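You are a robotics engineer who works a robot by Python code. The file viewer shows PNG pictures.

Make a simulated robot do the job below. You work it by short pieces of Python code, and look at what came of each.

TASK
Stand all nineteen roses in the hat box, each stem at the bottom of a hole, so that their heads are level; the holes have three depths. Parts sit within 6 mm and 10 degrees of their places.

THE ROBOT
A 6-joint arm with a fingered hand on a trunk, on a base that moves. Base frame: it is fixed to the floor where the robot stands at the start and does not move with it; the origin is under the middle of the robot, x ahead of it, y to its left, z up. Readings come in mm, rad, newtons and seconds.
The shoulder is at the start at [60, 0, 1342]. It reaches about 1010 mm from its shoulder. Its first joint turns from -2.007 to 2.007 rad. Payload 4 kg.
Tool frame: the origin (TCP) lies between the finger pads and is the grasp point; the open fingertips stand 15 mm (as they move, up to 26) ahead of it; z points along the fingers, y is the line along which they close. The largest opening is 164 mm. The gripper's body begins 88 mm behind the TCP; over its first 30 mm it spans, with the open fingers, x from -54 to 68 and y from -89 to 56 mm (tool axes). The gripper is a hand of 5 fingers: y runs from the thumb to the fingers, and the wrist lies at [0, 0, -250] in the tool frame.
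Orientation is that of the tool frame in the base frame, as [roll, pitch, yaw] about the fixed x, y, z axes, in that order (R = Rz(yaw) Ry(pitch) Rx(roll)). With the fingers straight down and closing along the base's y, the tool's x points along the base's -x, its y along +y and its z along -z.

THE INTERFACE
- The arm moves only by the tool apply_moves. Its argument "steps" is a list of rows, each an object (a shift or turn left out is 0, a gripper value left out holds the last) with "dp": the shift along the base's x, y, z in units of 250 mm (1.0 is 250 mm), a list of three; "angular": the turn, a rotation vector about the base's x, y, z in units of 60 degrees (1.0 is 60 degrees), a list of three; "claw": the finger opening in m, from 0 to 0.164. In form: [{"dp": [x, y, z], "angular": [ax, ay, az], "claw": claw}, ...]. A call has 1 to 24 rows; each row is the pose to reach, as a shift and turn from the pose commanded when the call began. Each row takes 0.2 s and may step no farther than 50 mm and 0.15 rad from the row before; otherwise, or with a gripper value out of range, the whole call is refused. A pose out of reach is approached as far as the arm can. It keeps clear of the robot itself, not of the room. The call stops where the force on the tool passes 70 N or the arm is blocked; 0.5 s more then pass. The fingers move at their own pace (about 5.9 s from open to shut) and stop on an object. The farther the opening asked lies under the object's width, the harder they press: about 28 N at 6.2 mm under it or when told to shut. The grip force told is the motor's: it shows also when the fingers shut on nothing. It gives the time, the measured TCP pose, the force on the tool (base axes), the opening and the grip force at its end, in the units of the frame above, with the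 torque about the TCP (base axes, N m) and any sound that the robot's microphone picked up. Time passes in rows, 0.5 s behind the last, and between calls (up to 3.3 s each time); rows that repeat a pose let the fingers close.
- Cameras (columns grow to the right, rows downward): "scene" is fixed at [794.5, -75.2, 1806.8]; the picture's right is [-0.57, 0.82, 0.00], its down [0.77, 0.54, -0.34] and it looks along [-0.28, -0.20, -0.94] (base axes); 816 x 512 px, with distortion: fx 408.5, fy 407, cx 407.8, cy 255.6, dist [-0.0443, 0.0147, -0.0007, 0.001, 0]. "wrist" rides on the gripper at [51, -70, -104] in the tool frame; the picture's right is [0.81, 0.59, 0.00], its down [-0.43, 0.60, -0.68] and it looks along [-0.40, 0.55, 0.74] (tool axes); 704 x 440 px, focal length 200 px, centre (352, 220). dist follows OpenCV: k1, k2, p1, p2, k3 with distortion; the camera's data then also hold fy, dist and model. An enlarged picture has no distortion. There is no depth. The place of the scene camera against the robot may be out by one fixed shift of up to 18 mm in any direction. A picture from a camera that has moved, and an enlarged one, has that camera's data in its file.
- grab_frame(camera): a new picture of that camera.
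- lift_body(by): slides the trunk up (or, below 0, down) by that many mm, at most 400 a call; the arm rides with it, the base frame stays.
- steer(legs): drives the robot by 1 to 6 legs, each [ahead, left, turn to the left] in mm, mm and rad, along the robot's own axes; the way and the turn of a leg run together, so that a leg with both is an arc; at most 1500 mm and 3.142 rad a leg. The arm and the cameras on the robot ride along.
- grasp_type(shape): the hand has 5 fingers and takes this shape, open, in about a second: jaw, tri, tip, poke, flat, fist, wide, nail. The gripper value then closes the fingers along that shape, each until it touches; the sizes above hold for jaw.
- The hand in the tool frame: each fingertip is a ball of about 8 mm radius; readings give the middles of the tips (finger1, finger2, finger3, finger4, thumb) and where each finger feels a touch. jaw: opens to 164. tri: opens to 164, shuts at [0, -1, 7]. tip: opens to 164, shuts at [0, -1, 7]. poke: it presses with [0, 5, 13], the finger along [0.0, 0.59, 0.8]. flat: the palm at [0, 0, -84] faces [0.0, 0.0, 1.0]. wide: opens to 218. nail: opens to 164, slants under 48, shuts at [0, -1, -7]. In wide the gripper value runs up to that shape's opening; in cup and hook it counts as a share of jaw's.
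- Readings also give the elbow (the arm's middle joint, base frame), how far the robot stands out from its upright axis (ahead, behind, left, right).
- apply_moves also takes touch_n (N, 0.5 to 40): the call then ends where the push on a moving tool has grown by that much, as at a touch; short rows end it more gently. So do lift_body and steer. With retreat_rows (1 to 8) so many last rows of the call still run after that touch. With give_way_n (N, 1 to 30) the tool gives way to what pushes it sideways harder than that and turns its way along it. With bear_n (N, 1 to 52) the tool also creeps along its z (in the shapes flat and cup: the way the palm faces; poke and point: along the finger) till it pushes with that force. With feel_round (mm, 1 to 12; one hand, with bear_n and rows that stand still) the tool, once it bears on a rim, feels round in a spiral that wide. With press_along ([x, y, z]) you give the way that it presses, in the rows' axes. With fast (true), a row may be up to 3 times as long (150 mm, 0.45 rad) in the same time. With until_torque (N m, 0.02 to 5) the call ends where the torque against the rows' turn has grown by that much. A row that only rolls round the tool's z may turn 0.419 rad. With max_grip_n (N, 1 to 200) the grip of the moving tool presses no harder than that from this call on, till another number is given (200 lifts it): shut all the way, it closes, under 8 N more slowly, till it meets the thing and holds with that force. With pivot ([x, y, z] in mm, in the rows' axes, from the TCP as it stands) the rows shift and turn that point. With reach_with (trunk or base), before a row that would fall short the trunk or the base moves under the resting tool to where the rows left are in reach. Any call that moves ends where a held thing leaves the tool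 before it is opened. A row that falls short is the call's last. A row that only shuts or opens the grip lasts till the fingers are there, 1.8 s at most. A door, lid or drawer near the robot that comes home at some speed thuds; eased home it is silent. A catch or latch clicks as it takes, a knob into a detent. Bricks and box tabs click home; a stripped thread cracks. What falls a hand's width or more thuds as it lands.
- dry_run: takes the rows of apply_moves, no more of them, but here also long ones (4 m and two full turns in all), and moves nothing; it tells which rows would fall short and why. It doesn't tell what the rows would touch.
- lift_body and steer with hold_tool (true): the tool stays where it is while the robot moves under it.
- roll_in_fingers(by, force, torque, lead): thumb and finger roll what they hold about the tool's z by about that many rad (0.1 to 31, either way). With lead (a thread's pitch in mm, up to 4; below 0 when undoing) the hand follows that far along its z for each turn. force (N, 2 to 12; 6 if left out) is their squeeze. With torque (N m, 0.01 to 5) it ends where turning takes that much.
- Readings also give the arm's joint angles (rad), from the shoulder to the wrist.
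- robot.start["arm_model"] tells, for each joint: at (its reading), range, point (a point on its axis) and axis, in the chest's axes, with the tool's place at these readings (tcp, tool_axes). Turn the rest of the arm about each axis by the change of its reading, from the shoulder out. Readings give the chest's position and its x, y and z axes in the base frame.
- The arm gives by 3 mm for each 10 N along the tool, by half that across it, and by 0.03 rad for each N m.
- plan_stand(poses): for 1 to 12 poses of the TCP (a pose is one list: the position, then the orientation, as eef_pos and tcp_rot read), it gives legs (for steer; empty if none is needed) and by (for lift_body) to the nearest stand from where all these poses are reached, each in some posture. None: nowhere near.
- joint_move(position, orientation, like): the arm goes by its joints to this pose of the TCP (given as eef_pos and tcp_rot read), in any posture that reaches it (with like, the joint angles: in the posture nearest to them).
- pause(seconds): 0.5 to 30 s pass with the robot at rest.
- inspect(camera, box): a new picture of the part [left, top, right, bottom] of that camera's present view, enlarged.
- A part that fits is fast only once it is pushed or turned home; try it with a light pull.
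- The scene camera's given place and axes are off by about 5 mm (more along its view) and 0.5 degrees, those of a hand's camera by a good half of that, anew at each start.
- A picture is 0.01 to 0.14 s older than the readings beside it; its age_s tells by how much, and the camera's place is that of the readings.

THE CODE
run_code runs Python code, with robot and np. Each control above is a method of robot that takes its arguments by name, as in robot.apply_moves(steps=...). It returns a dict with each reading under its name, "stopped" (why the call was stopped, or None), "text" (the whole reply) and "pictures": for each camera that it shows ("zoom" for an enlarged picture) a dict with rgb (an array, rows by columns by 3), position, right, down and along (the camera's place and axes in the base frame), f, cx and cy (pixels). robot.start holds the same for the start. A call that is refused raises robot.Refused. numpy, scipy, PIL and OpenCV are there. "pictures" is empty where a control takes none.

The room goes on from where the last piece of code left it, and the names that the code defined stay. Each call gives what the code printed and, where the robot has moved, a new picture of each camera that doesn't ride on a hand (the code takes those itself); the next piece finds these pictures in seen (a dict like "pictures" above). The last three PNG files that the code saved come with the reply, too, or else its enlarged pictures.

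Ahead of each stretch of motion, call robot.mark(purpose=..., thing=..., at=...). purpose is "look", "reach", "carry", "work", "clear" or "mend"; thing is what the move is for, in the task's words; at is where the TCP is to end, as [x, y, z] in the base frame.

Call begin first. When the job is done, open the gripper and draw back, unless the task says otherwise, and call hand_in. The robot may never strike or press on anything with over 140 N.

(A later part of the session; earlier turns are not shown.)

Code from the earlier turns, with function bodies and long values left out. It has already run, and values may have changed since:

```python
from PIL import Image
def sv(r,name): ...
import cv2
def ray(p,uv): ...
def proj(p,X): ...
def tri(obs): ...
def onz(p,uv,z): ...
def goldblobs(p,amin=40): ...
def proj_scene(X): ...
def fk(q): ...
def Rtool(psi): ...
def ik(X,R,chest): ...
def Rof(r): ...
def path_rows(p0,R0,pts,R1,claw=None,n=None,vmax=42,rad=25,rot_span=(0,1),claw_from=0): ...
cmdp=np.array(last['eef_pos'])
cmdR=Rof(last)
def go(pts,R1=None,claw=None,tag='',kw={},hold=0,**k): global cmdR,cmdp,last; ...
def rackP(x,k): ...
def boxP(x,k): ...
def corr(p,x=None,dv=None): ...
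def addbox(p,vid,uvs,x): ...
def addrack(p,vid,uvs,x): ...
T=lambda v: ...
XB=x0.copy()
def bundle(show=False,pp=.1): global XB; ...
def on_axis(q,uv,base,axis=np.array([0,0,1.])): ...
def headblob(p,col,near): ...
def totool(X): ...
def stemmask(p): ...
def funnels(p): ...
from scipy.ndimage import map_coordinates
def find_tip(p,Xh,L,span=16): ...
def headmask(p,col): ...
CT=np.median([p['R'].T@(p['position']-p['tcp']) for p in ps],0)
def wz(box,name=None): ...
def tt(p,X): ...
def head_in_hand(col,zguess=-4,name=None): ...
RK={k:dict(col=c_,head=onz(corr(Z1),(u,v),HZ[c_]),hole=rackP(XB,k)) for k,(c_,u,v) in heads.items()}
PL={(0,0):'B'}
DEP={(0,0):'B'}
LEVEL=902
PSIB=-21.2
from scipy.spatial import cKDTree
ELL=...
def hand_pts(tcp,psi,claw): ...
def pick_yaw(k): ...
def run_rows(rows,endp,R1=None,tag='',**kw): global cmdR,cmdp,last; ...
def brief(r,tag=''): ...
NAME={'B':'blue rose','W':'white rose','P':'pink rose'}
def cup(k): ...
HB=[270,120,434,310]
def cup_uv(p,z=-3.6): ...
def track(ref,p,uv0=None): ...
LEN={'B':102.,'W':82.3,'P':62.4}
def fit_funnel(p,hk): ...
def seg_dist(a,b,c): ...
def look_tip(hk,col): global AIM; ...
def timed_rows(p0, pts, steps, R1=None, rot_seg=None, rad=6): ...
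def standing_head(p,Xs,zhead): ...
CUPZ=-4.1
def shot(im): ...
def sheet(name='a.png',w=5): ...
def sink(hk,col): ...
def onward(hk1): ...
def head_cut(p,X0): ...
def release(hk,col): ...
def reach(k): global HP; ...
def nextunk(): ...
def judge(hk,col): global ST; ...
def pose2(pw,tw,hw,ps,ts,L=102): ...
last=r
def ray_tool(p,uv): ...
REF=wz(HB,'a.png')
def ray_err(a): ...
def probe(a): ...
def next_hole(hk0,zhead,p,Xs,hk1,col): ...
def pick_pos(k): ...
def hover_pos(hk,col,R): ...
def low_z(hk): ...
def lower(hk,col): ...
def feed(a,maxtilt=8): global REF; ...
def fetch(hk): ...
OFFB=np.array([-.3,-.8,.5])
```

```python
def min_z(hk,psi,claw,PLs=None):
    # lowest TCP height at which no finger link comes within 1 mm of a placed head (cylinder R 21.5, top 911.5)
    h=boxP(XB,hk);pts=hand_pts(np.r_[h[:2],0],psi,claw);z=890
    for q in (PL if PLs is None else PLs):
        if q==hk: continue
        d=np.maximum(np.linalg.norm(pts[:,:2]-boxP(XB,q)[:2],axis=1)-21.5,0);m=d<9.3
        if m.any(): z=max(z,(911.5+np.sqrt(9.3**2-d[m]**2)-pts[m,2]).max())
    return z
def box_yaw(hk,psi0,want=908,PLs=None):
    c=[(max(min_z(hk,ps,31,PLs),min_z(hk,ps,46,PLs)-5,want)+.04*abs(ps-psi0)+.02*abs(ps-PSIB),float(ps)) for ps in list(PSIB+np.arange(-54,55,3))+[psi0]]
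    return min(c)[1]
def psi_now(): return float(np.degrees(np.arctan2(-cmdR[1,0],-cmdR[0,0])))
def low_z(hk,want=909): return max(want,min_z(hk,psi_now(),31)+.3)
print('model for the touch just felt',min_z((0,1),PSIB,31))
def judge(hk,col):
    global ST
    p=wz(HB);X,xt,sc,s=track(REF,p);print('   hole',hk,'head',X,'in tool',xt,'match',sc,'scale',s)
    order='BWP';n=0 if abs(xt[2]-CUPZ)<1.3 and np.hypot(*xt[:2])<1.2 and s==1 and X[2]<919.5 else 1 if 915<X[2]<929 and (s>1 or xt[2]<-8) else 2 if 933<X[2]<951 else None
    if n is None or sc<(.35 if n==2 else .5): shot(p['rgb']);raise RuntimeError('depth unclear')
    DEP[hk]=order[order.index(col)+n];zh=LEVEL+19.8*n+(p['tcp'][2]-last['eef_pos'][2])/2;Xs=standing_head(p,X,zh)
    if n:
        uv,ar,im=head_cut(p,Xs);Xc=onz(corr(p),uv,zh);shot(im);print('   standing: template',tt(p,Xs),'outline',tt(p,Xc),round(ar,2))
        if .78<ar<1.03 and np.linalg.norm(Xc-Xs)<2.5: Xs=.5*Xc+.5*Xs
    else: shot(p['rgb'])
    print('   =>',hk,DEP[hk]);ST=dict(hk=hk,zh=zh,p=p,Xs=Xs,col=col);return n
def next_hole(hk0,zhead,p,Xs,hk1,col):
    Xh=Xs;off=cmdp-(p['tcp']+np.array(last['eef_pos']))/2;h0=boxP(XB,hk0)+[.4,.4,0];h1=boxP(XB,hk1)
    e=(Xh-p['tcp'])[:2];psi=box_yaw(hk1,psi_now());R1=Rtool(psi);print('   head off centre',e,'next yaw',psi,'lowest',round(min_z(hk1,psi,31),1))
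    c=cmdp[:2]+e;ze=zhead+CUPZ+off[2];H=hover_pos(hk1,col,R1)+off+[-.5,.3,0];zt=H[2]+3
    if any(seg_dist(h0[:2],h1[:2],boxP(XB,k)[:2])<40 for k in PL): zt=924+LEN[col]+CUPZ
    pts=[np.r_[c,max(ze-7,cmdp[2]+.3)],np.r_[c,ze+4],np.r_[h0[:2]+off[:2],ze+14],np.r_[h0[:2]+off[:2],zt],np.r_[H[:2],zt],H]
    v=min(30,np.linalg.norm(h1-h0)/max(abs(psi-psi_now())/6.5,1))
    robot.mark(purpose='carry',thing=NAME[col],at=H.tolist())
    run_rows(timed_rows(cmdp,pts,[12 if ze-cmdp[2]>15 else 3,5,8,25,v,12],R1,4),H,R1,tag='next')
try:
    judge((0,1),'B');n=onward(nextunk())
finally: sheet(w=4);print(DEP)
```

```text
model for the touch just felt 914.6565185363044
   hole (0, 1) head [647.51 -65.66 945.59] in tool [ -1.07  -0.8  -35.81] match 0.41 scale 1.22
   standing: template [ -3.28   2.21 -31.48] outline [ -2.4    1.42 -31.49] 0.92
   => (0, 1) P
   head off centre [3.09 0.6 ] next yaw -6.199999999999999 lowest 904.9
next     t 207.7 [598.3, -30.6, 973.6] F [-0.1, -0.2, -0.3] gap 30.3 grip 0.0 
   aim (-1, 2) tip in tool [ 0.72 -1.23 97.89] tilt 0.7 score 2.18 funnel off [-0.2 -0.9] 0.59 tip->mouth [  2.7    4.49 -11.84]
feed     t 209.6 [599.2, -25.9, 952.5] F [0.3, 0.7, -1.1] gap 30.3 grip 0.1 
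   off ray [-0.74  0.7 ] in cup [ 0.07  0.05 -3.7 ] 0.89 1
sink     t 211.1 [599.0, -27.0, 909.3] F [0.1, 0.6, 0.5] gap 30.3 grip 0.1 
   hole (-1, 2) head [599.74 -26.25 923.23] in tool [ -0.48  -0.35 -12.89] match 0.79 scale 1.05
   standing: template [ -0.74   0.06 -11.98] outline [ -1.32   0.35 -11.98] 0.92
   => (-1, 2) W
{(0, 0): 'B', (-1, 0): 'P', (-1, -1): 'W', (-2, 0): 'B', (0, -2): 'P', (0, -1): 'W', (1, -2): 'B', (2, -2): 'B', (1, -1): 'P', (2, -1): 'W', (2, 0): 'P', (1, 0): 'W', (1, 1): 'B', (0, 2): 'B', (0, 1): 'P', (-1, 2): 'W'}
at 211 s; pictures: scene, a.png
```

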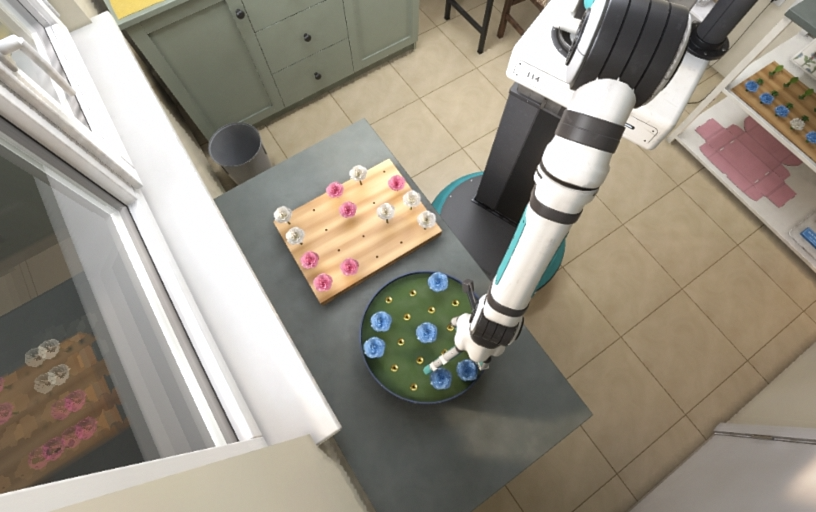

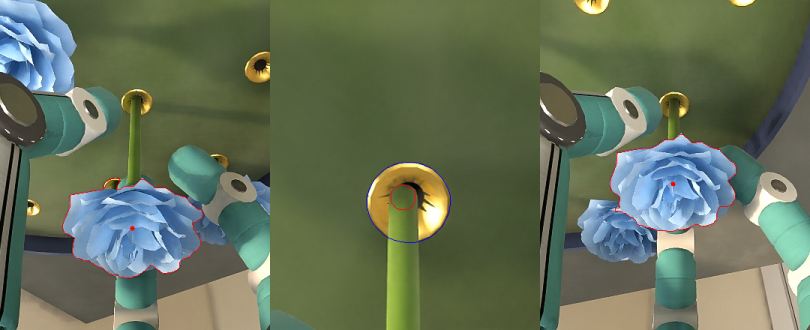

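```python
try:
    for i in range(3):
        n=onward(nextunk())
        if n==0: break
finally: sheet(w=4);print(DEP)
```

```text
head off centre [1.05 0.09] next yaw -6.2 lowest 890
next     t 213.7 [542.9, -52.5, 973.7] F [-0.9, -0.7, -0.3] gap 30.3 grip 0.0 
   aim (-2, 2) tip in tool [ 1.09 -0.48 97.89] tilt 0.6 score 2.35 funnel off [-1.3 -0.1] 0.6 tip->mouth [  2.8    3.16 -12.18]
feed     t 215.3 [544.3, -47.4, 954.9] F [0.4, 0.8, 0.9] gap 30.3 grip 0.0 
   off ray [-0.76 -0.78] in cup [ 0.07  0.05 -3.7 ] 0.95 1
sink     t 216.8 [543.5, -49.7, 908.1] F [0.0, 0.2, 0.6] gap 30.3 grip 0.1 
   hole (-2, 2) head [542.4  -47.06 944.6 ] in tool [  0.77   0.55 -35.8 ] match 0.52 scale 1.16
   standing: template [ -0.19   1.81 -33.15] outline [ -0.67   2.16 -33.15] 0.88
   => (-2, 2) P
   head off centre [0.63 1.93] next yaw -6.200000000000001 lowest 890
next     t 219.4 [589.8, -88.9, 973.8] F [0.2, 0.2, -0.4] gap 30.3 grip 0.1 
   aim (-1, 1) tip in tool [ 1.03 -1.39 97.89] tilt 0.9 score 2.38 funnel off [0.2 0.1] 0.6 tip->mouth [  2.91   3.78 -12.89]
feed     t 221.4 [591.4, -85.7, 954.0] F [1.0, -0.2, -0.2] gap 30.3 grip 0.1 
   off ray [-0.79 -0.34] in cup [ 0.07  0.05 -3.7 ] 0.92 1
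sink     t 223.0 [590.6, -87.3, 909.8] F [0.3, -0.5, -1.2] gap 30.3 grip 0.0 
   hole (-1, 1) head [591.6  -85.66 921.66] in tool [ -0.03  -0.02 -12.89] match 0.79 scale 1.05
   standing: template [ -0.02  -0.07 -12.51] outline [ -0.4    0.44 -12.51] 0.91
   => (-1, 1) W
   head off centre [0.24 0.16] next yaw -36.2 lowest 905.0
next     t 226.1 [531.5, -108.3, 974.8] F [0.4, -0.1, 0.3] gap 30.3 grip 0.0 
   aim (-2, 1) tip in tool [ 0.87 -0.9  97.89] tilt 0.6 score 2.35 funnel off [-0.6 -0.1] 0.58 tip->mouth [  5.93   1.12 -12.48]
feed     t 228.1 [535.9, -107.2, 954.0] F [-0.4, 0.0, -0.3] gap 30.3 grip 0.1 
   off ray [ 0.77 -0.52] in cup [ 0.07  0.05 -3.7 ] 0.94 1
sink     t 229.6 [535.5, -105.4, 908.6] F [0.5, 0.2, 0.1] gap 30.3 grip 0.2 
   hole (-2, 1) head [ 534.87 -104.82  913.66] in tool [ 0.31  0.22 -3.26] match 0.84 scale 1
   => (-2, 1) B
{(0, 0): 'B', (-1, 0): 'P', (-1, -1): 'W', (-2, 0): 'B', (0, -2): 'P', (0, -1): 'W', (1, -2): 'B', (2, -2): 'B', (1, -1): 'P', (2, -1): 'W', (2, 0): 'P', (1, 0): 'W', (1, 1): 'B', (0, 2): 'B', (0, 1): 'P', (-1, 2): 'W', (-2, 2): 'P', (-1, 1): 'W', (-2, 1): 'B'}
at 230 s; pictures: scene, a.png
```

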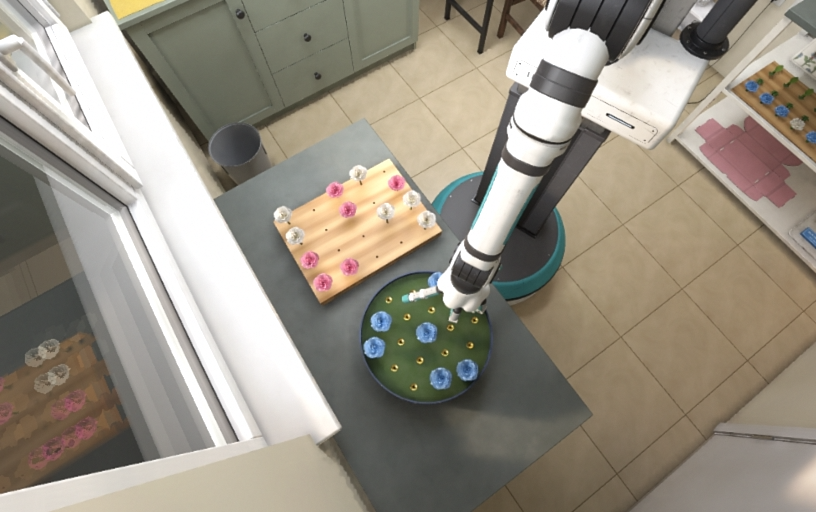

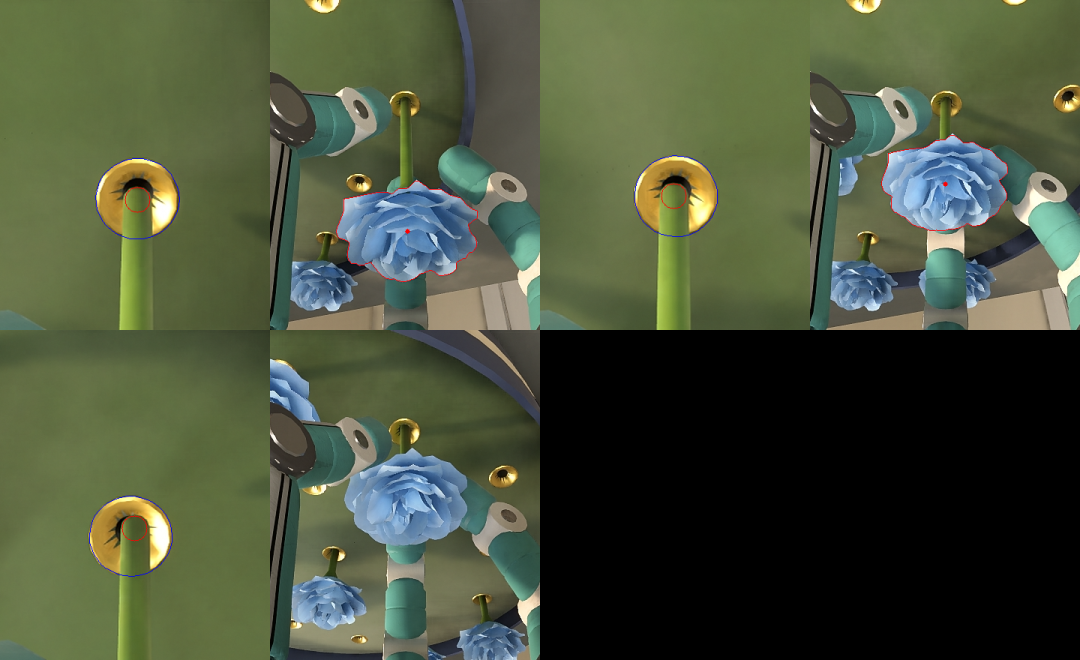

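```python
CYL=np.array([[r_*np.cos(t),r_*np.sin(t),z] for r_,z in [(22.5,z) for z in (-9,-6,-3,0,3,6,10)]+[(r_,10) for r_ in (3,8,13,18)] for t in np.linspace(0,6.283,40,endpoint=False)])
def pick_yaw(k,near=None,RKs=None):
    RKs=RK if RKs is None else RKs;near=[psi_now(),NEXTPSI] if near is None else near
    oth=[v['head']+CYL for kk,v in RKs.items() if kk!=k] or [CYL];tr=cKDTree(np.vstack(oth));best=[]
    for psi in PSIB+np.arange(-75,76,3):
        cl=min(tr.query(hand_pts(pick_pos(k)+[0,0,dz],psi,53))[0].min()-9 for dz in (0,12,24))
        best.append((min(cl,4)-sum(abs(psi-n_) for n_ in near)*.02-abs(psi-np.mean(near))*.005,float(psi),float(cl)))
    return max(best)[1:]
import itertools
def plan(seq,show=True):
    PLs=dict(PL);PLs[(-2,1)]='B';RKs=dict(RK);ps=psi_now();out=[]
    for k,hk in seq:
        pb=box_yaw(hk,ps,904 if DEP[hk]=='P' else 906,PLs);pp,cl=pick_yaw(k,[ps,pb],RKs)
        if show: print(RKs[k]['col'],k,'yaw',round(pp,1),'clear',round(cl,1),'->',hk,DEP[hk],'yaw',round(pb,1),'lowest',[round(min_z(hk,pb,c_,PLs),1) for c_ in (31,40,48)])
        PLs[hk]=DEP[hk];del RKs[k];ps=pb;out.append((k,hk,pb))
    return out
SEQ=plan([((3,3),(1,-1)),((4,3),(0,1)),((2,1),(-1,0)),((4,2),(2,0)),((0,1),(-2,2)),((2,0),(0,-2)),((0,3),(1,0)),((1,2),(-1,1)),((4,1),(0,-1)),((0,2),(-1,2)),((4,0),(2,-1)),((1,0),(-1,-1))])
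```

```text
P (3, 3) yaw -27.2 clear 7.9 -> (1, -1) P yaw -39.2 lowest [np.float64(892.9), np.float64(902.3), np.float64(906.3)]
P (4, 3) yaw -57.2 clear 8.3 -> (0, 1) P yaw -75.2 lowest [np.float64(892.9), np.float64(902.3), np.float64(906.3)]
P (2, 1) yaw -54.2 clear 5.6 -> (-1, 0) P yaw -9.2 lowest [np.float64(910.1), np.float64(912.6), np.float64(916.4)]
P (4, 2) yaw -54.2 clear 4.8 -> (2, 0) P yaw -42.2 lowest [np.float64(898.7), np.float64(898.7), np.float64(898.7)]
P (0, 1) yaw -27.2 clear 4.4 -> (-2, 2) P yaw -66.2 lowest [np.float64(898.7), np.float64(898.7), np.float64(898.7)]
P (2, 0) yaw -69.2 clear 10.4 -> (0, -2) P yaw -72.2 lowest [np.float64(898.7), np.float64(898.7), np.float64(898.7)]
W (0, 3) yaw -69.2 clear 4.3 -> (1, 0) W yaw -57.2 lowest [np.float64(914.7), np.float64(918.9), np.float64(922.6)]
W (1, 2) yaw -57.2 clear 4.0 -> (-1, 1) W yaw -51.2 lowest [np.float64(912.5), np.float64(916.7), np.float64(920.4)]
W (4, 1) yaw -60.2 clear 11.1 -> (0, -1) W yaw -69.2 lowest [np.float64(910.1), np.float64(912.6), np.float64(916.4)]
W (0, 2) yaw -24.2 clear 77.8 -> (-1, 2) W yaw 20.8 lowest [np.float64(908.9), np.float64(908.9), np.float64(908.9)]
W (4, 0) yaw -3.2 clear 117.6 -> (2, -1) W yaw -27.2 lowest [np.float64(912.5), np.float64(916.7), np.float64(920.4)]
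W (1, 0) yaw -18.2 clear 1015.0 -> (-1, -1) W yaw -9.2 lowest [np.float64(908.4), np.float64(912.6), np.float64(916.4)]
at 230 s; pictures: none, as the robot has not moved
```

```python
def release(hk,col,want=None):
    z0=(wz(HB)['tcp'][2]+last['eef_pos'][2])/2;ps=psi_now();rows=[];z=z0
    if want is not None and low_z(hk,want)<z0-1.5:
        z=low_z(hk,want);robot.mark(purpose='carry',thing=NAME[col],at=[cmdp[0],cmdp[1],z]);P=cmdp+[0,0,z-z0]
        run_rows(path_rows(cmdp,cmdR,[P],None,n=max(2,int(np.sqrt(z0-z)*.9))),P,tag='sink');z0=z
    for cl,nx,dz in [(35,40,.5),(41,46,1.2),(47,48,2.2),(47,48,3.5),(47,48,7),(47,48,9)]:
        z=max(z+dz,min_z(hk,ps,nx)-(2.5 if cl==35 else 1 if cl==41 else 0));rows.append({'dp':[0,0,(z-z0)/250],'claw':cl/1000})
    P=cmdp+[0,0,z-z0];robot.mark(purpose='clear',thing=NAME[col],at=P.tolist())
    run_rows(rows,P,tag='release')
    p=wz([270,110,434,280]);h=boxP(XB,hk);uv,ar,im=head_cut(p,np.r_[h[:2],LEVEL]);X=on_axis(corr(p),uv,h);shot(im)
    print('   placed',hk,col,'head z',round(X[2],1),'off',(X-h)[:2],'area',round(ar,2));PL[hk]=col
    assert abs(X[2]-LEVEL)<5.5 and ar>.78,'head not level'
def fetch(hk,psi):
    k=HP['k'];col=RK[k]['col'];assert col==DEP[hk] and hk not in PL
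    assert .78<HP['ar']<1.03 and np.linalg.norm(HP['e']-HP['es'][:2])<3.2,'check the head'
    e=.8*HP['e']+.2*HP['es'][:2];P=cmdp+np.r_[e,0];dp=(P-cmdp)/250
    rows=[{'dp':(dp*t).tolist(),'claw':.0305} for t in (.6,1,1)]
    lean=(RK[k]['head']-RK[k]['hole'])[:2];c=P[:2]-lean*.9;R1=Rtool(psi);H=hover_pos(hk,col,R1)-OFFB;tz=LEN[col]+CUPZ
    tops=[884]+[v['head'][2]+12 for kk,v in RK.items() if kk!=k and seg_dist(c,H[:2],v['head'][:2])<60]+[LEVEL+12 for q in PL if seg_dist(c,H[:2],boxP(XB,q)[:2])<58]
    zt=max(tops)+tz+12;L=np.linalg.norm(c-H[:2]);v=min(46,L/max(abs(psi-psi_now())/6,1))
    pts=[P+[0,0,8],np.r_[c,P[2]+16],np.r_[c,P[2]+28],np.r_[c,zt],np.r_[H[:2],zt],H];st=[4,5,10,38,v,22];rad=[2,2,2,22,20]
    if L>430:
        rows+=[{'dp':(dp+[0,0,z/250]).tolist()} for z in (.5,1,2)]
        rows+=[{'dp':(dp+rw['dp']).tolist()} for rw in timed_rows(P,[P+[0,0,2.1]]+pts[:2],[30,4,5],rad=1)][1:]
        run_rows(rows,pts[1],tag='cup');pts,st,rad=pts[2:],st[2:],rad[2:]
    else: run_rows(rows,P,tag='cup')
    del RK[k]
    robot.mark(purpose='carry',thing=NAME[col],at=H.tolist())
    run_rows(timed_rows(cmdp,pts,st,R1,len(pts)-2,rad=rad),H,R1,'carry')
    return look_tip(hk,col)
OFFB=np.array([1.0,-.8,.3])
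try:
    release((-2,1),'B');k,hk,NEXTPSI=SEQ[0];reach(k);a=fetch(hk,NEXTPSI);shot(a['im']);shot(wz(HB)['rgb'])
finally: sheet(w=4)
```

```text
release  t 232.0 [537.5, -107.5, 932.5] F [-0.2, 0.0, -0.7] gap 47.2 grip 0.0 
   placed (-2, 1) B head z 901.4 off [-0.36  1.03] area 0.88
pick (3, 3) P -27.2 7.9
reach    t 235.8 [603.5, -374.0, 842.9] F [-1.2, 0.6, -0.6] gap 53.5 grip 0.0 
   head off centre: wrist [-1.49  0.09] scene [-0.33  0.42 10.22] area 0.94
cup      t 237.5 [601.8, -373.9, 842.3] F [0.8, -0.1, -0.4] gap 30.4 grip 0.1 
carry    t 242.3 [678.7, -162.9, 932.9] F [0.5, 0.5, 0.1] gap 30.4 grip 0.0 
   aim (1, -1) tip in tool [-2.84 -1.22 58.22] tilt 2.5 score 2.28 funnel off [ 1.1 -0.4] 0.59 tip->mouth [  6.04   3.59 -12.87]
at 242 s; pictures: scene, a.png
```

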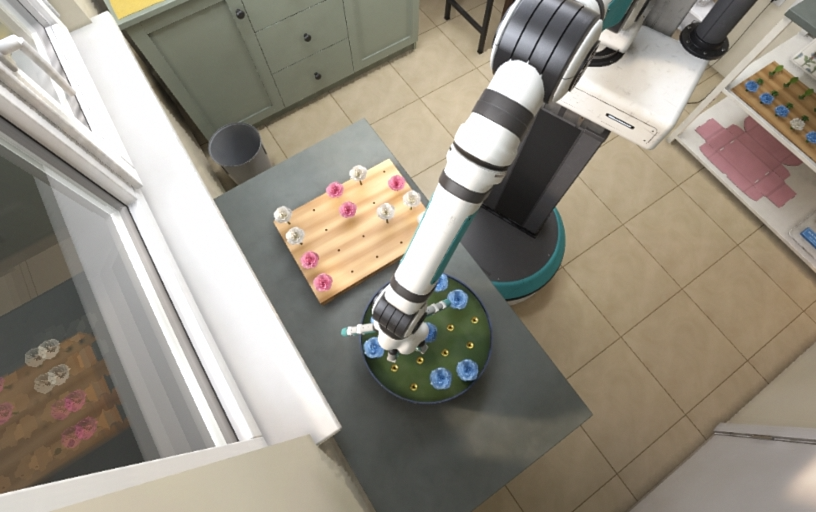

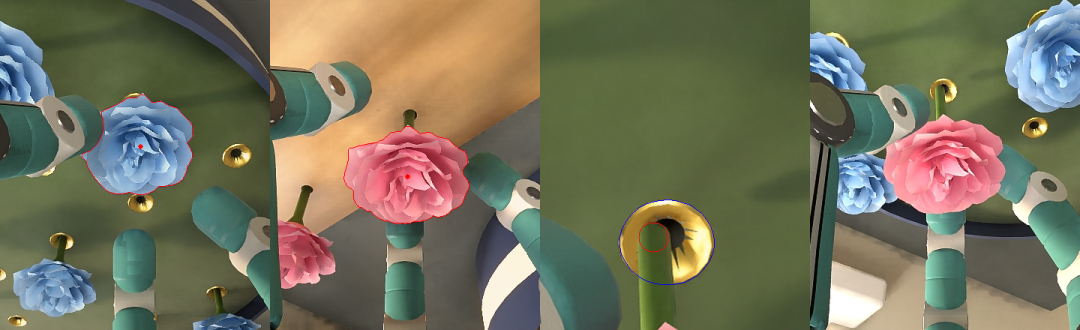

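```python
def one(i):
    global NEXTPSI,a
    k,hk,NEXTPSI=SEQ[i];reach(k);a=fetch(hk,NEXTPSI);feed(a);release(hk,a['col'],902)
try:
    feed(a);release(hk,'P',902);one(1)
finally: sheet(w=5)
```

```text
line up  t 243.2 [678.5, -159.6, 929.9] F [0.6, -0.2, -0.6] gap 30.4 grip 0.0 
   aim (1, -1) tip in tool [-2.87 -1.24 58.22] tilt 2.5 score 2.35 funnel off [1.2 1.3] 0.6 tip->mouth [ 4.56  1.65 -9.7 ]
feed     t 245.0 [685.4, -160.5, 913.2] F [0.1, 0.2, 0.1] gap 30.4 grip 0.0 
   off ray [-0.64  0.49] in cup [-0.39 -0.29 -4.58] 0.75 1
sink     t 245.8 [685.2, -160.9, 902.4] F [0.1, -0.1, 0.5] gap 30.4 grip 0.0 
release  t 247.8 [684.4, -160.5, 926.1] F [0.1, 1.1, -0.3] gap 45.5 grip 0.0 
   placed (1, -1) P head z 902.6 off [-0.35  1.27] area 0.9
pick (4, 3) P -57.2 8.3
reach    t 251.4 [672.7, -402.4, 842.9] F [0.8, 0.3, 0.6] gap 50.7 grip 0.1 
   head off centre: wrist [-2.41  0.49] scene [-0.9   0.75 10.96] area 0.92
cup      t 252.5 [669.3, -403.3, 842.8] F [0.1, -0.4, 0.0] gap 33.3 grip 1.3 
carry    t 257.5 [640.7, -62.1, 935.3] F [-0.5, 0.2, 0.4] gap 30.7 grip 0.1 
   aim (0, 1) tip in tool [-1.7   0.37 58.28] tilt 1.4 score 2.31 funnel off [ 1.1 -1.2] 0.6 tip->mouth [  5.89  -2.2  -14.1 ]
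feed     t 259.6 [648.2, -66.0, 913.1] F [0.0, -0.5, 0.6] gap 30.7 grip 0.0 
   off ray [-1.36  0.79] in cup [-0.16 -0.12 -4.14] 0.84 1
sink     t 260.5 [648.8, -66.3, 903.3] F [-0.3, 0.3, -0.4] gap 30.7 grip 0.1 
release  t 262.3 [647.7, -65.8, 925.9] F [-0.4, -0.8, -0.2] gap 46.6 grip 0.0 
   placed (0, 1) P head z 899.7 off [0.52 1.41] area 0.93
at 262 s; pictures: scene, a.png
```

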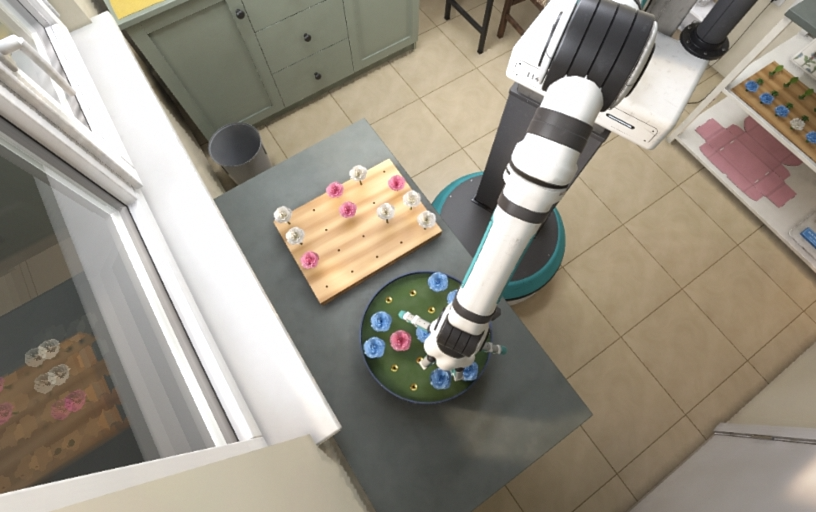

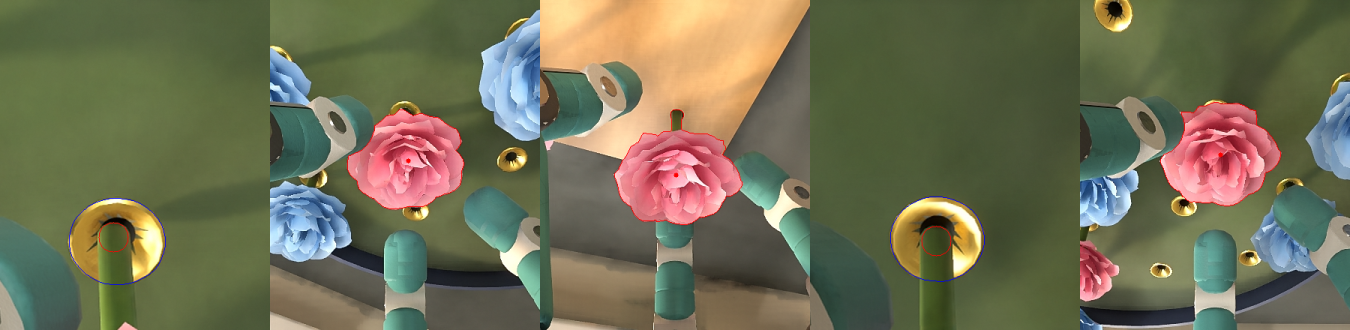

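```python
def head_cut(p,X0):
    q=corr(p);im=np.ascontiguousarray(p['rgb'])
    hull=lambda s:cv2.convexHull(np.round(proj(q,X0+ELL*s)).astype(np.int32))
    m=np.full(im.shape[:2],cv2.GC_BGD,np.uint8)
    for s,val in ((1.27,cv2.GC_PR_BGD),(.97,cv2.GC_PR_FGD),(.66,cv2.GC_FGD)): cv2.fillConvexPoly(m,hull(s),int(val))
    x,y,w,h_=cv2.boundingRect(hull(1.6));x,y=max(x,0),max(y,0);ms=np.ascontiguousarray(m[y:y+h_,x:x+w])
    cv2.grabCut(np.ascontiguousarray(im[y:y+h_,x:x+w]),ms,None,np.zeros((1,65)),np.zeros((1,65)),4,cv2.GC_INIT_WITH_MASK)
    ks=int(w*.085)|1
    f=cv2.morphologyEx((ms&1).astype(np.uint8),cv2.MORPH_OPEN,cv2.getStructuringElement(cv2.MORPH_ELLIPSE,(ks,ks)));cs,_=cv2.findContours(f,cv2.RETR_EXTERNAL,cv2.CHAIN_APPROX_NONE)
    cc=max(cs,key=cv2.contourArea)+[x,y];cc=cc.astype(np.int32);M=cv2.moments(cc);uv=np.array([M['m10'],M['m01']])/M['m00']
    out=im.copy();cv2.drawContours(out,[cc],-1,(255,0,0),1);cv2.circle(out,tuple(int(a) for a in uv),3,(255,0,0),-1)
    return uv,M['m00']/cv2.contourArea(hull(1)),out
def pick_pos(k):
    v=RK[k];return np.r_[v['head'][:2]+[-1.3,.3],v['head'][2]+CUPZ-5.5]
try:
    one(2);one(3)
finally: sheet(w=3)
```

```text
pick (2, 1) P -54.2 6.2
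reach    t 267.5 [478.4, -472.8, 843.2] F [0.8, -0.9, 0.3] gap 51.6 grip 0.0 
   head off centre: wrist [ 0.38 -0.1 ] scene [ 0.82 -0.07  9.71] area 0.92
cup      t 269.2 [478.2, -472.8, 843.1] F [0.3, -0.3, 0.0] gap 29.7 grip 0.0 
carry    t 274.4 [576.1, -150.0, 934.0] F [-0.5, -0.3, -0.3] gap 29.6 grip 0.1 
   aim (-1, 0) tip in tool [-1.93  0.03 58.28] tilt 1.6 score 2.33 funnel off [0.8 0. ] 0.59 tip->mouth [  3.61   4.91 -12.46]
feed     t 276.2 [582.6, -145.4, 915.1] F [0.1, 0.3, 0.8] gap 29.6 grip 0.0 
   off ray [-1.42  0.18] in cup [-0.16 -0.12 -4.14] 0.85 1
sink     t 276.9 [583.3, -144.0, 910.3] F [0.2, 0.4, 0.0] gap 29.6 grip 0.0 
release  t 278.8 [583.1, -145.1, 935.4] F [-0.6, 0.8, 0.6] gap 46.1 grip 0.1 
   placed (-1, 0) P head z 898.6 off [ 0.14 -0.14] area 0.89
pick (4, 2) P -54.2 5.5
reach    t 282.9 [642.2, -468.3, 843.0] F [-1.1, -0.3, 0.0] gap 50.9 grip 0.1 
   head off centre: wrist [-0.04  0.93] scene [ 1.62  1.26 10.2 ] area 0.92
cup      t 284.8 [642.9, -466.1, 843.5] F [-0.2, 0.4, 0.3] gap 30.4 grip 0.1 
carry    t 290.2 [743.9, -81.5, 933.2] F [0.1, -0.6, 0.2] gap 30.3 grip 0.1 
   aim (2, 0) tip in tool [-1.53 -0.25 58.28] tilt 1.3 score 2.41 funnel off [ 1.7 -0.7] 0.61 tip->mouth [  5.99   1.49 -12.44]
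feed     t 292.2 [749.5, -80.6, 914.2] F [-0.1, -0.6, -1.0] gap 30.3 grip 0.1 
   off ray [-0.75  0.19] in cup [ 0.07  0.05 -3.7 ] 0.89 1
sink     t 293.2 [750.2, -80.9, 901.4] F [0.0, 0.3, -0.1] gap 30.3 grip 0.1 
release  t 295.1 [749.7, -81.8, 925.6] F [0.9, -0.5, -0.2] gap 46.3 grip 0.1 
   placed (2, 0) P head z 902.6 off [-0.06  0.28] area 0.9
at 295 s; pictures: scene, a.png
```

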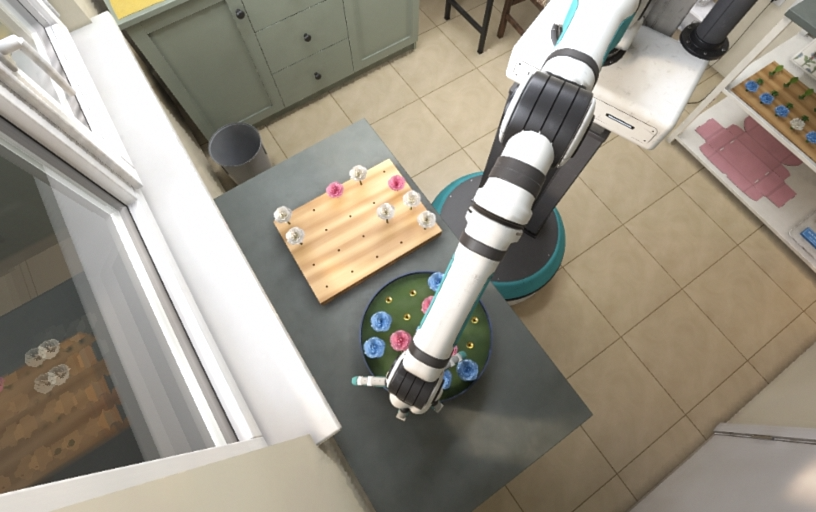

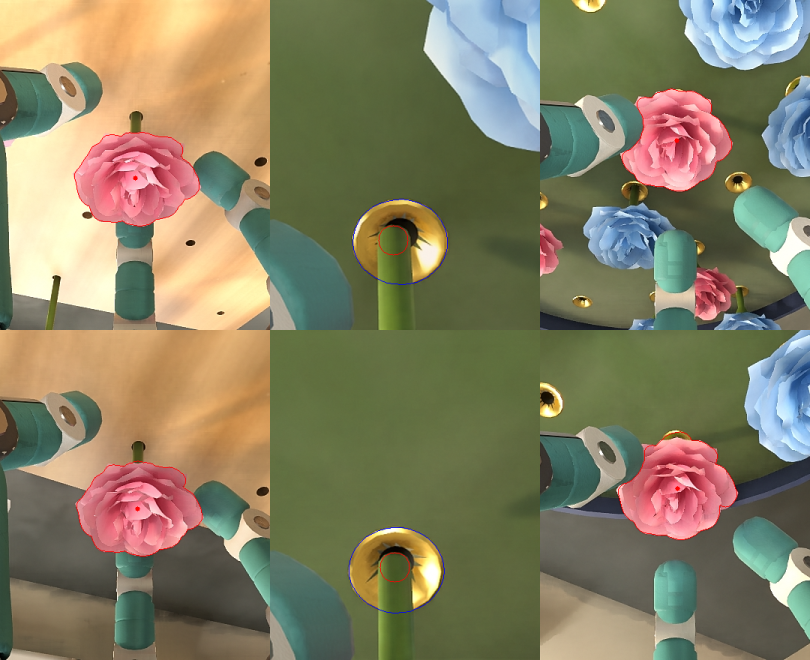

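```python
OFFB=np.array([1.8,-1.0,.2])
def pick_pos(k):
    v=RK[k];return np.r_[v['head'][:2]+[-1.1,.6],v['head'][2]+CUPZ-5.5]
try:
    one(4);one(5);k,hk,NEXTPSI=SEQ[6];reach(k)
finally: sheet(w=4)
```

```text
pick (0, 1) P -27.2 4.9
reach    t 300.7 [338.9, -415.2, 844.4] F [-0.5, -0.2, 0.1] gap 51.6 grip 0.1 
   head off centre: wrist [1.44 1.34] scene [ 1.54 -0.05  8.61] area 0.92
cup      t 301.8 [341.7, -415.0, 843.4] F [0.2, -0.2, 0.1] gap 32.6 grip 2.7 
carry    t 307.3 [538.3, -45.3, 933.6] F [-0.3, -0.5, -0.1] gap 31.4 grip 0.0 
   aim (-2, 2) tip in tool [-0.   -1.18 58.29] tilt 1.0 score 2.9 funnel off [1.1 0. ] 0.6 tip->mouth [  7.98  -2.71 -11.93]
line up  t 308.1 [541.0, -48.9, 930.7] F [-0.3, -0.3, -1.1] gap 31.4 grip 0.1 
   aim (-2, 2) tip in tool [ 0.26 -1.56 58.28] tilt 1.3 score 2.18 funnel off [0.1 0.4] 0.61 tip->mouth [ 5.42 -0.71 -9.54]
feed     t 309.8 [545.7, -47.0, 914.6] F [0.4, -0.1, -0.8] gap 31.4 grip 0.1 
   off ray [0.43 0.39] in cup [ 0.07  0.05 -3.7 ] 0.87 1
sink     t 310.8 [544.9, -48.7, 902.3] F [0.3, 0.3, 0.0] gap 31.4 grip 0.0 
release  t 312.5 [544.2, -49.1, 925.1] F [0.4, -0.3, 0.5] gap 47.9 grip 0.1 
   placed (-2, 2) P head z 905.2 off [0.28 1.44] area 0.9
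pick (2, 0) P -69.2 10.3
reach    t 318.0 [449.7, -539.1, 843.5] F [0.5, 0.1, -0.1] gap 54.9 grip 0.0 
   head off centre: wrist [0.57 1.45] scene [2.02 0.85 9.81] area 0.93
cup      t 319.7 [451.8, -536.9, 842.2] F [0.3, -0.4, -0.5] gap 31.6 grip 0.1 
carry    t 324.3 [611.9, -238.7, 934.2] F [0.5, -1.1, 0.8] gap 29.9 grip 0.1 
   aim (0, -2) tip in tool [-1.94 -0.83 58.26] tilt 1.7 score 2.35 funnel off [ 0.6 -1.1] 0.61 tip->mouth [  7.4   -2.51 -13.12]
feed     t 326.3 [618.9, -244.2, 912.9] F [0.5, -0.2, -0.2] gap 29.9 grip 0.1 
   off ray [ 0.63 -0.02] in cup [-0.16 -0.12 -4.14] 0.79 1
sink     t 327.2 [618.0, -244.3, 901.9] F [0.3, -0.6, -0.5] gap 29.9 grip 0.1 
release  t 329.1 [620.3, -244.0, 926.2] F [-0.1, -0.7, 0.6] gap 47.5 grip 0.1 
   placed (0, -2) P head z 903.8 off [-0.14 -0.44] area 0.89
pick (0, 3) W -69.2 5.3
reach    t 332.0 [394.6, -283.4, 863.6] F [-1.1, 0.5, -0.4] gap 53.6 grip 0.0 
   head off centre: wrist [-1.18  0.23] scene [ 0.64 -0.06  9.92] area 0.94
at 332 s; pictures: scene, a.png
```

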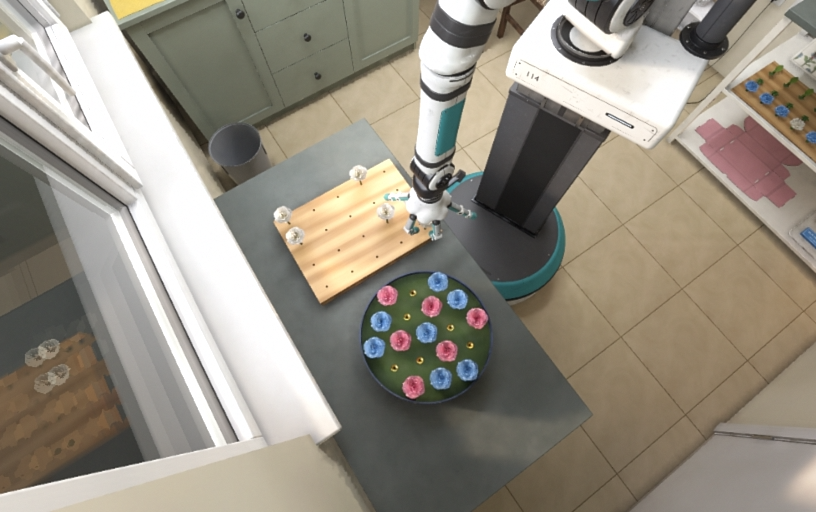

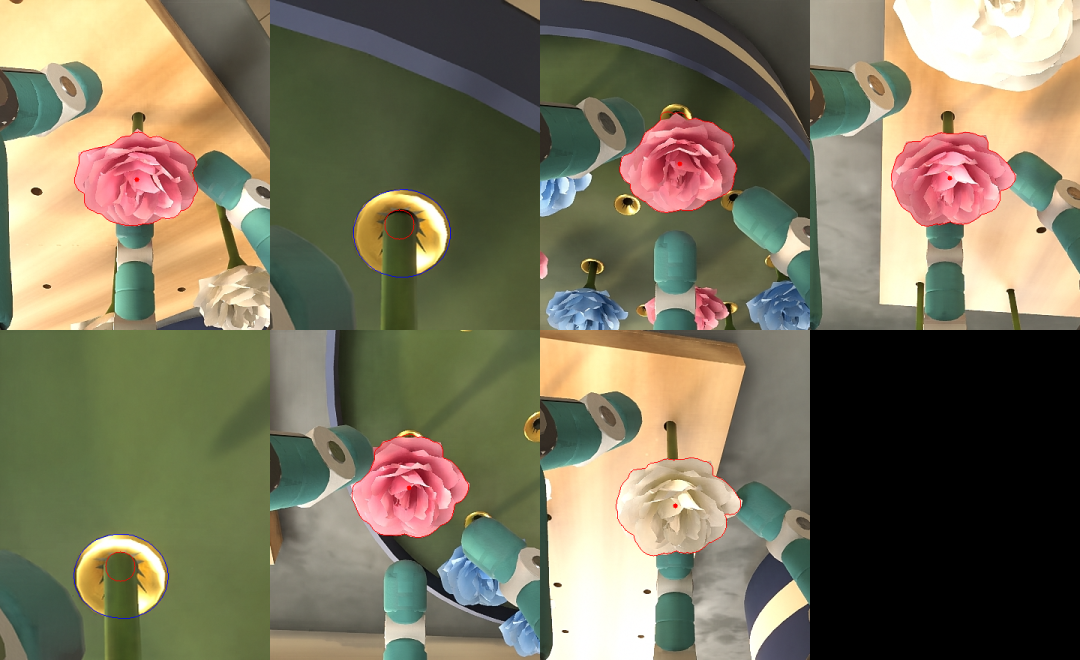

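```python
OFFB=np.array([1.4,-1.0,.2])
try:
    a=fetch(hk,NEXTPSI);feed(a);release(hk,'W',904);one(7)
finally: sheet(w=5)
```

```text
cup      t 333.9 [393.6, -283.6, 862.8] F [-0.7, 0.2, 0.1] gap 30.0 grip 0.0 
carry    t 338.3 [687.8, -101.3, 952.8] F [-0.4, 0.3, -0.6] gap 29.8 grip 0.0 
   aim (1, 0) tip in tool [ 4.26  5.11 77.93] tilt 4.1 score 1.39 funnel off [ 1.  -1.5] 0.55 tip->mouth [  5.13  -8.65 -12.23]
Traceback (most recent call last):
  File "code76", line 4, in <module>
    a=fetch(hk,NEXTPSI);feed(a);release(hk,'W',904);one(7)
                        ~~~~^^^
  File "code67", line 20, in feed
    if not(a['s']>1.5 and a['fs']>.3 and a['tilt']<maxtilt): shot(a['im']);shot(wz(HB)['rgb']);raise RuntimeError('check the aim')
                                                                                               ^^^^^^^^^^^^^^^^^^^^^^^^^^^^^^^^^^^
RuntimeError: check the aim
at 338 s; pictures: scene, a.png
```

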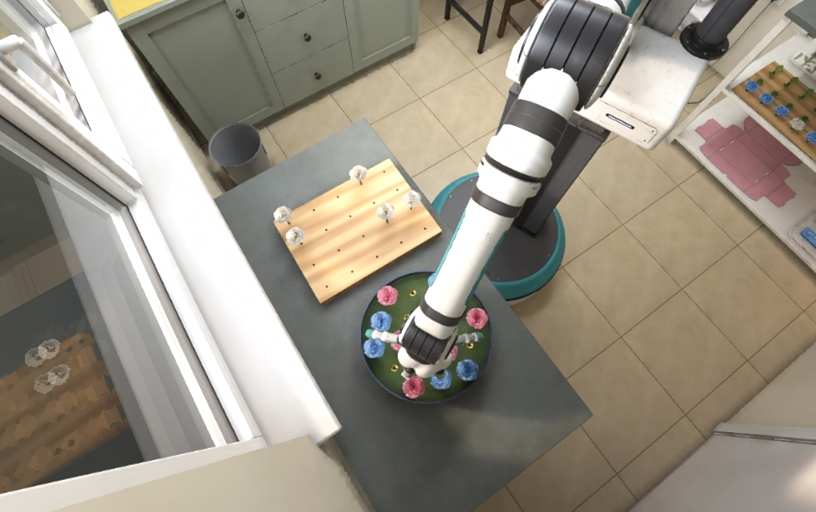

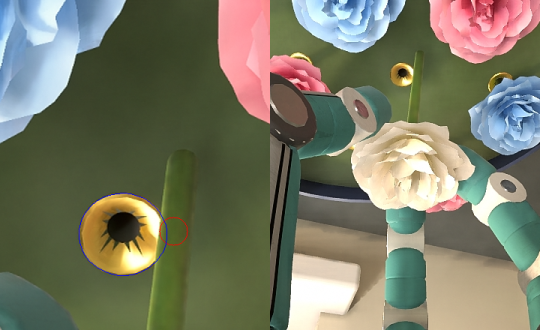

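```python
def find_tip(p,Xh,L,span=16):
    q=corr(p);lab=cv2.GaussianBlur(cv2.cvtColor(p['rgb'],cv2.COLOR_RGB2LAB).astype(np.float32),(0,0),1.2);lab[...,0]*=.4
    hsv=cv2.GaussianBlur(cv2.cvtColor(p['rgb'],cv2.COLOR_RGB2HSV).astype(np.float32),(0,0),1.0)
    green=((hsv[...,0]>22)&(hsv[...,0]<55)&(hsv[...,1]>80)).astype(np.float32)
    X0=Xh-[0,0,L];u0=proj(q,X0);uh=proj(q,Xh);sc=q['f']/((X0-q['position'])@q['along']);sh_=q['f']/((Xh-q['position'])@q['along']);r0=2.35*sc
    def score(U):
        d=uh-U;ln=np.linalg.norm(d,axis=1,keepdims=True);d=d/ln;nn=np.stack([d[:,1],-d[:,0]],1);pts=[];nr=[]
        for a in np.linspace(-1.3,1.3,9):
            v=-d*np.cos(a)+nn*np.sin(a);pts.append(U+v*r0);nr.append(v)
        for s in np.linspace(0,1,8)*sc*min(14,(L-52)*.4):
            rr=r0+(2.35*sh_-r0)*s/ln
            for sg in (-1,1): pts.append(U+d*s+sg*nn*rr);nr.append(sg*nn)
        pts=np.array(pts);nr=np.array(nr)
        smp=lambda im,P:map_coordinates(im,[P[...,1],P[...,0]],order=1,mode='nearest')
        a,b=pts-nr*.35*sc,pts+nr*.35*sc
        df=np.sqrt(sum((smp(lab[...,c],a)-smp(lab[...,c],b))**2 for c in range(3)))
        v=np.log1p(df/3)*smp(green,pts-nr*.6*sc)
        return (v[2:7].mean(0)*v[:9].mean(0)*v[9::2].mean(0)*v[10::2].mean(0))**.25
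    gr=np.arange(-span,span,.25)*sc;U=u0+np.stack(np.meshgrid(gr,gr),-1).reshape(-1,2);s=score(U);b=U[s.argmax()]
    gr=np.arange(-4,4.1,.5);U=b+np.stack(np.meshgrid(gr,gr),-1).reshape(-1,2);s=score(U);b=U[s.argmax()]
    o,d=ray(q,b);m=(Xh-o)@d;t=m+np.sqrt(L*L-(np.sum((Xh-o)**2)-m*m))
    return o+t*d,b,r0,s.max()
a=look_tip(hk,'W');Image.fromarray(a['im']).save('a.png')
```

```text
aim (1, 0) tip in tool [ 1.33 -1.22 78.18] tilt 1.1 score 1.33 funnel off [ 1.  -1.5] 0.55 tip->mouth [  8.89  -2.77 -11.98]
at 338 s; pictures: a.png
```

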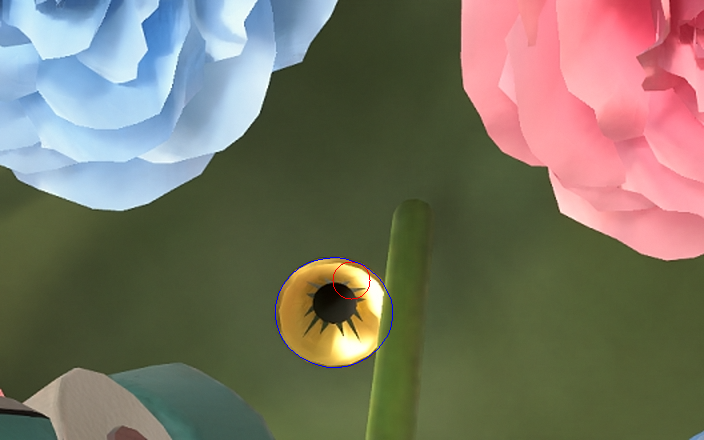

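```python
hsv=cv2.cvtColor(a['p']['rgb'],cv2.COLOR_RGB2HSV);print(hsv[218,380:445:5].T,hsv[185:225:4,412].T)
def find_tip(p,Xh,L,span=16):
    q=corr(p);rgb=cv2.GaussianBlur(p['rgb'].astype(np.float32),(0,0),1.2);lab=cv2.cvtColor(rgb/255,cv2.COLOR_RGB2LAB)
    hsv=cv2.cvtColor(rgb/255,cv2.COLOR_RGB2HSV);lab=np.dstack([lab,hsv[...,1]*70])
    green=((hsv[...,0]>58)&(hsv[...,0]<106)&(hsv[...,1]>.36)).astype(np.float32)
    X0=Xh-[0,0,L];u0=proj(q,X0);uh=proj(q,Xh);sc=q['f']/((X0-q['position'])@q['along']);sh_=q['f']/((Xh-q['position'])@q['along']);r0=2.35*sc
    def score(U):
        d=uh-U;ln=np.linalg.norm(d,axis=1,keepdims=True);d=d/ln;nn=np.stack([d[:,1],-d[:,0]],1);pts=[];nr=[]
        for a in np.linspace(-1.3,1.3,9):
            v=-d*np.cos(a)+nn*np.sin(a);pts.append(U+v*r0);nr.append(v)
        for s in np.linspace(0,1,8)*sc*min(14,(L-52)*.4):
            rr=r0+(2.35*sh_-r0)*s/ln
            for sg in (-1,1): pts.append(U+d*s+sg*nn*rr);nr.append(sg*nn)
        pts=np.array(pts);nr=np.array(nr)
        smp=lambda im,P:map_coordinates(im,[P[...,1],P[...,0]],order=1,mode='nearest')
        a,b=pts-nr*.35*sc,pts+nr*.35*sc
        df=np.sqrt(sum((smp(lab[...,c],a)-smp(lab[...,c],b))**2 for c in range(4)))
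        v=np.log1p(df/3)*(.15+.85*smp(green,pts-nr*.9*sc))
        return (v[2:7].mean(0)*v[:9].mean(0)*v[9::2].mean(0)*v[10::2].mean(0))**.25*smp(green,U+d*r0)
    gr=np.arange(-span,span,.25)*sc;U=u0+np.stack(np.meshgrid(gr,gr),-1).reshape(-1,2);s=score(U);b=U[s.argmax()]
    gr=np.arange(-4,4.1,.5);U=b+np.stack(np.meshgrid(gr,gr),-1).reshape(-1,2);s=score(U);b=U[s.argmax()]
    o,d=ray(q,b);m=(Xh-o)@d;t=m+np.sqrt(L*L-(np.sum((Xh-o)**2)-m*m))
    return o+t*d,b,r0,s.max()
a=look_tip(hk,'W');print(a['b']);pc=wz(HB);uv,ar,im=head_cut(pc,pc['tcp']+[0,0,4]);print(tt(pc,onz(corr(pc),uv,pc['tcp'][2]+4.1)),ar)
Image.fromarray(np.hstack([a['im'][:,170:530],im[:,170:530]])).save('a.png')
```

```text
[[ 40  40  40  38  41  41  40  40  38  37  33  37  38]
 [ 89  90  94 111 120 140 146 146 136 128 109 100  90]
 [ 83  82  79 108  85  82  75  77  77  72  68  69  71]] [[ 41  41  41  39  37  38  38  39  39  39]
 [ 92  92  98  92 139 136 138 141 148 145]
 [ 80  80  78  80  68  71  72  74  74  74]]
   aim (1, 0) tip in tool [11.89 -3.71 77.26] tilt 7.7 score 1.63 funnel off [ 1.  -1.5] 0.55 tip->mouth [ 16.67 -10.34 -12.94]
[411.49 217.91]
[ 1.96 -0.11 -4.09] 0.8708644938909919
at 338 s; pictures: a.png
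```

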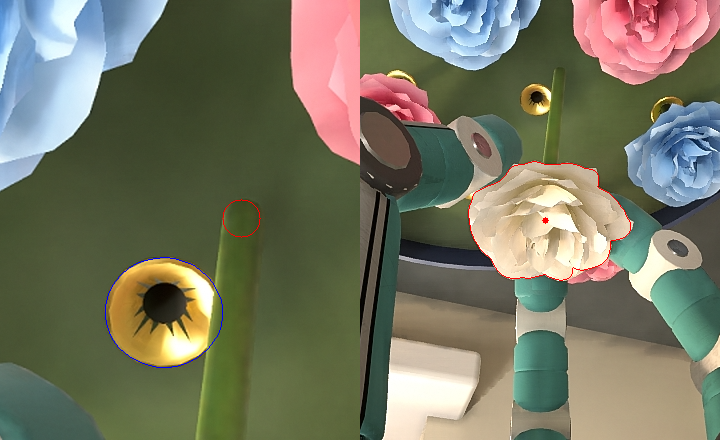

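```python
try:
    feed(a,maxtilt=10);shot(REF['rgb']);release(hk,'W',904)
finally: sheet(w=5)
```

```text
line up  t 339.1 [699.9, -110.8, 948.1] F [0.5, -0.3, 0.4] gap 29.8 grip 0.0 
   aim (1, 0) tip in tool [12.46 -4.02 77.15] tilt 8.0 score 2.3 funnel off [ 0.3 -1. ] 0.6 tip->mouth [ 4.67 -0.39 -9.04]
feed     t 341.2 [695.2, -104.1, 933.4] F [0.3, -0.5, 0.7] gap 29.8 grip 0.1 
   off ray [ 0.79 -0.54] in cup [ 0.67  0.48 -1.93] 0.57 1.05
sink     t 342.5 [695.0, -103.9, 915.8] F [0.7, -0.4, 0.7] gap 29.8 grip 0.1 
release  t 344.1 [695.3, -102.1, 942.5] F [-0.1, -0.6, -0.4] gap 46.7 grip 0.1 
   placed (1, 0) W head z 898.4 off [0.04 1.51] area 0.93
at 344 s; pictures: scene, a.png
```

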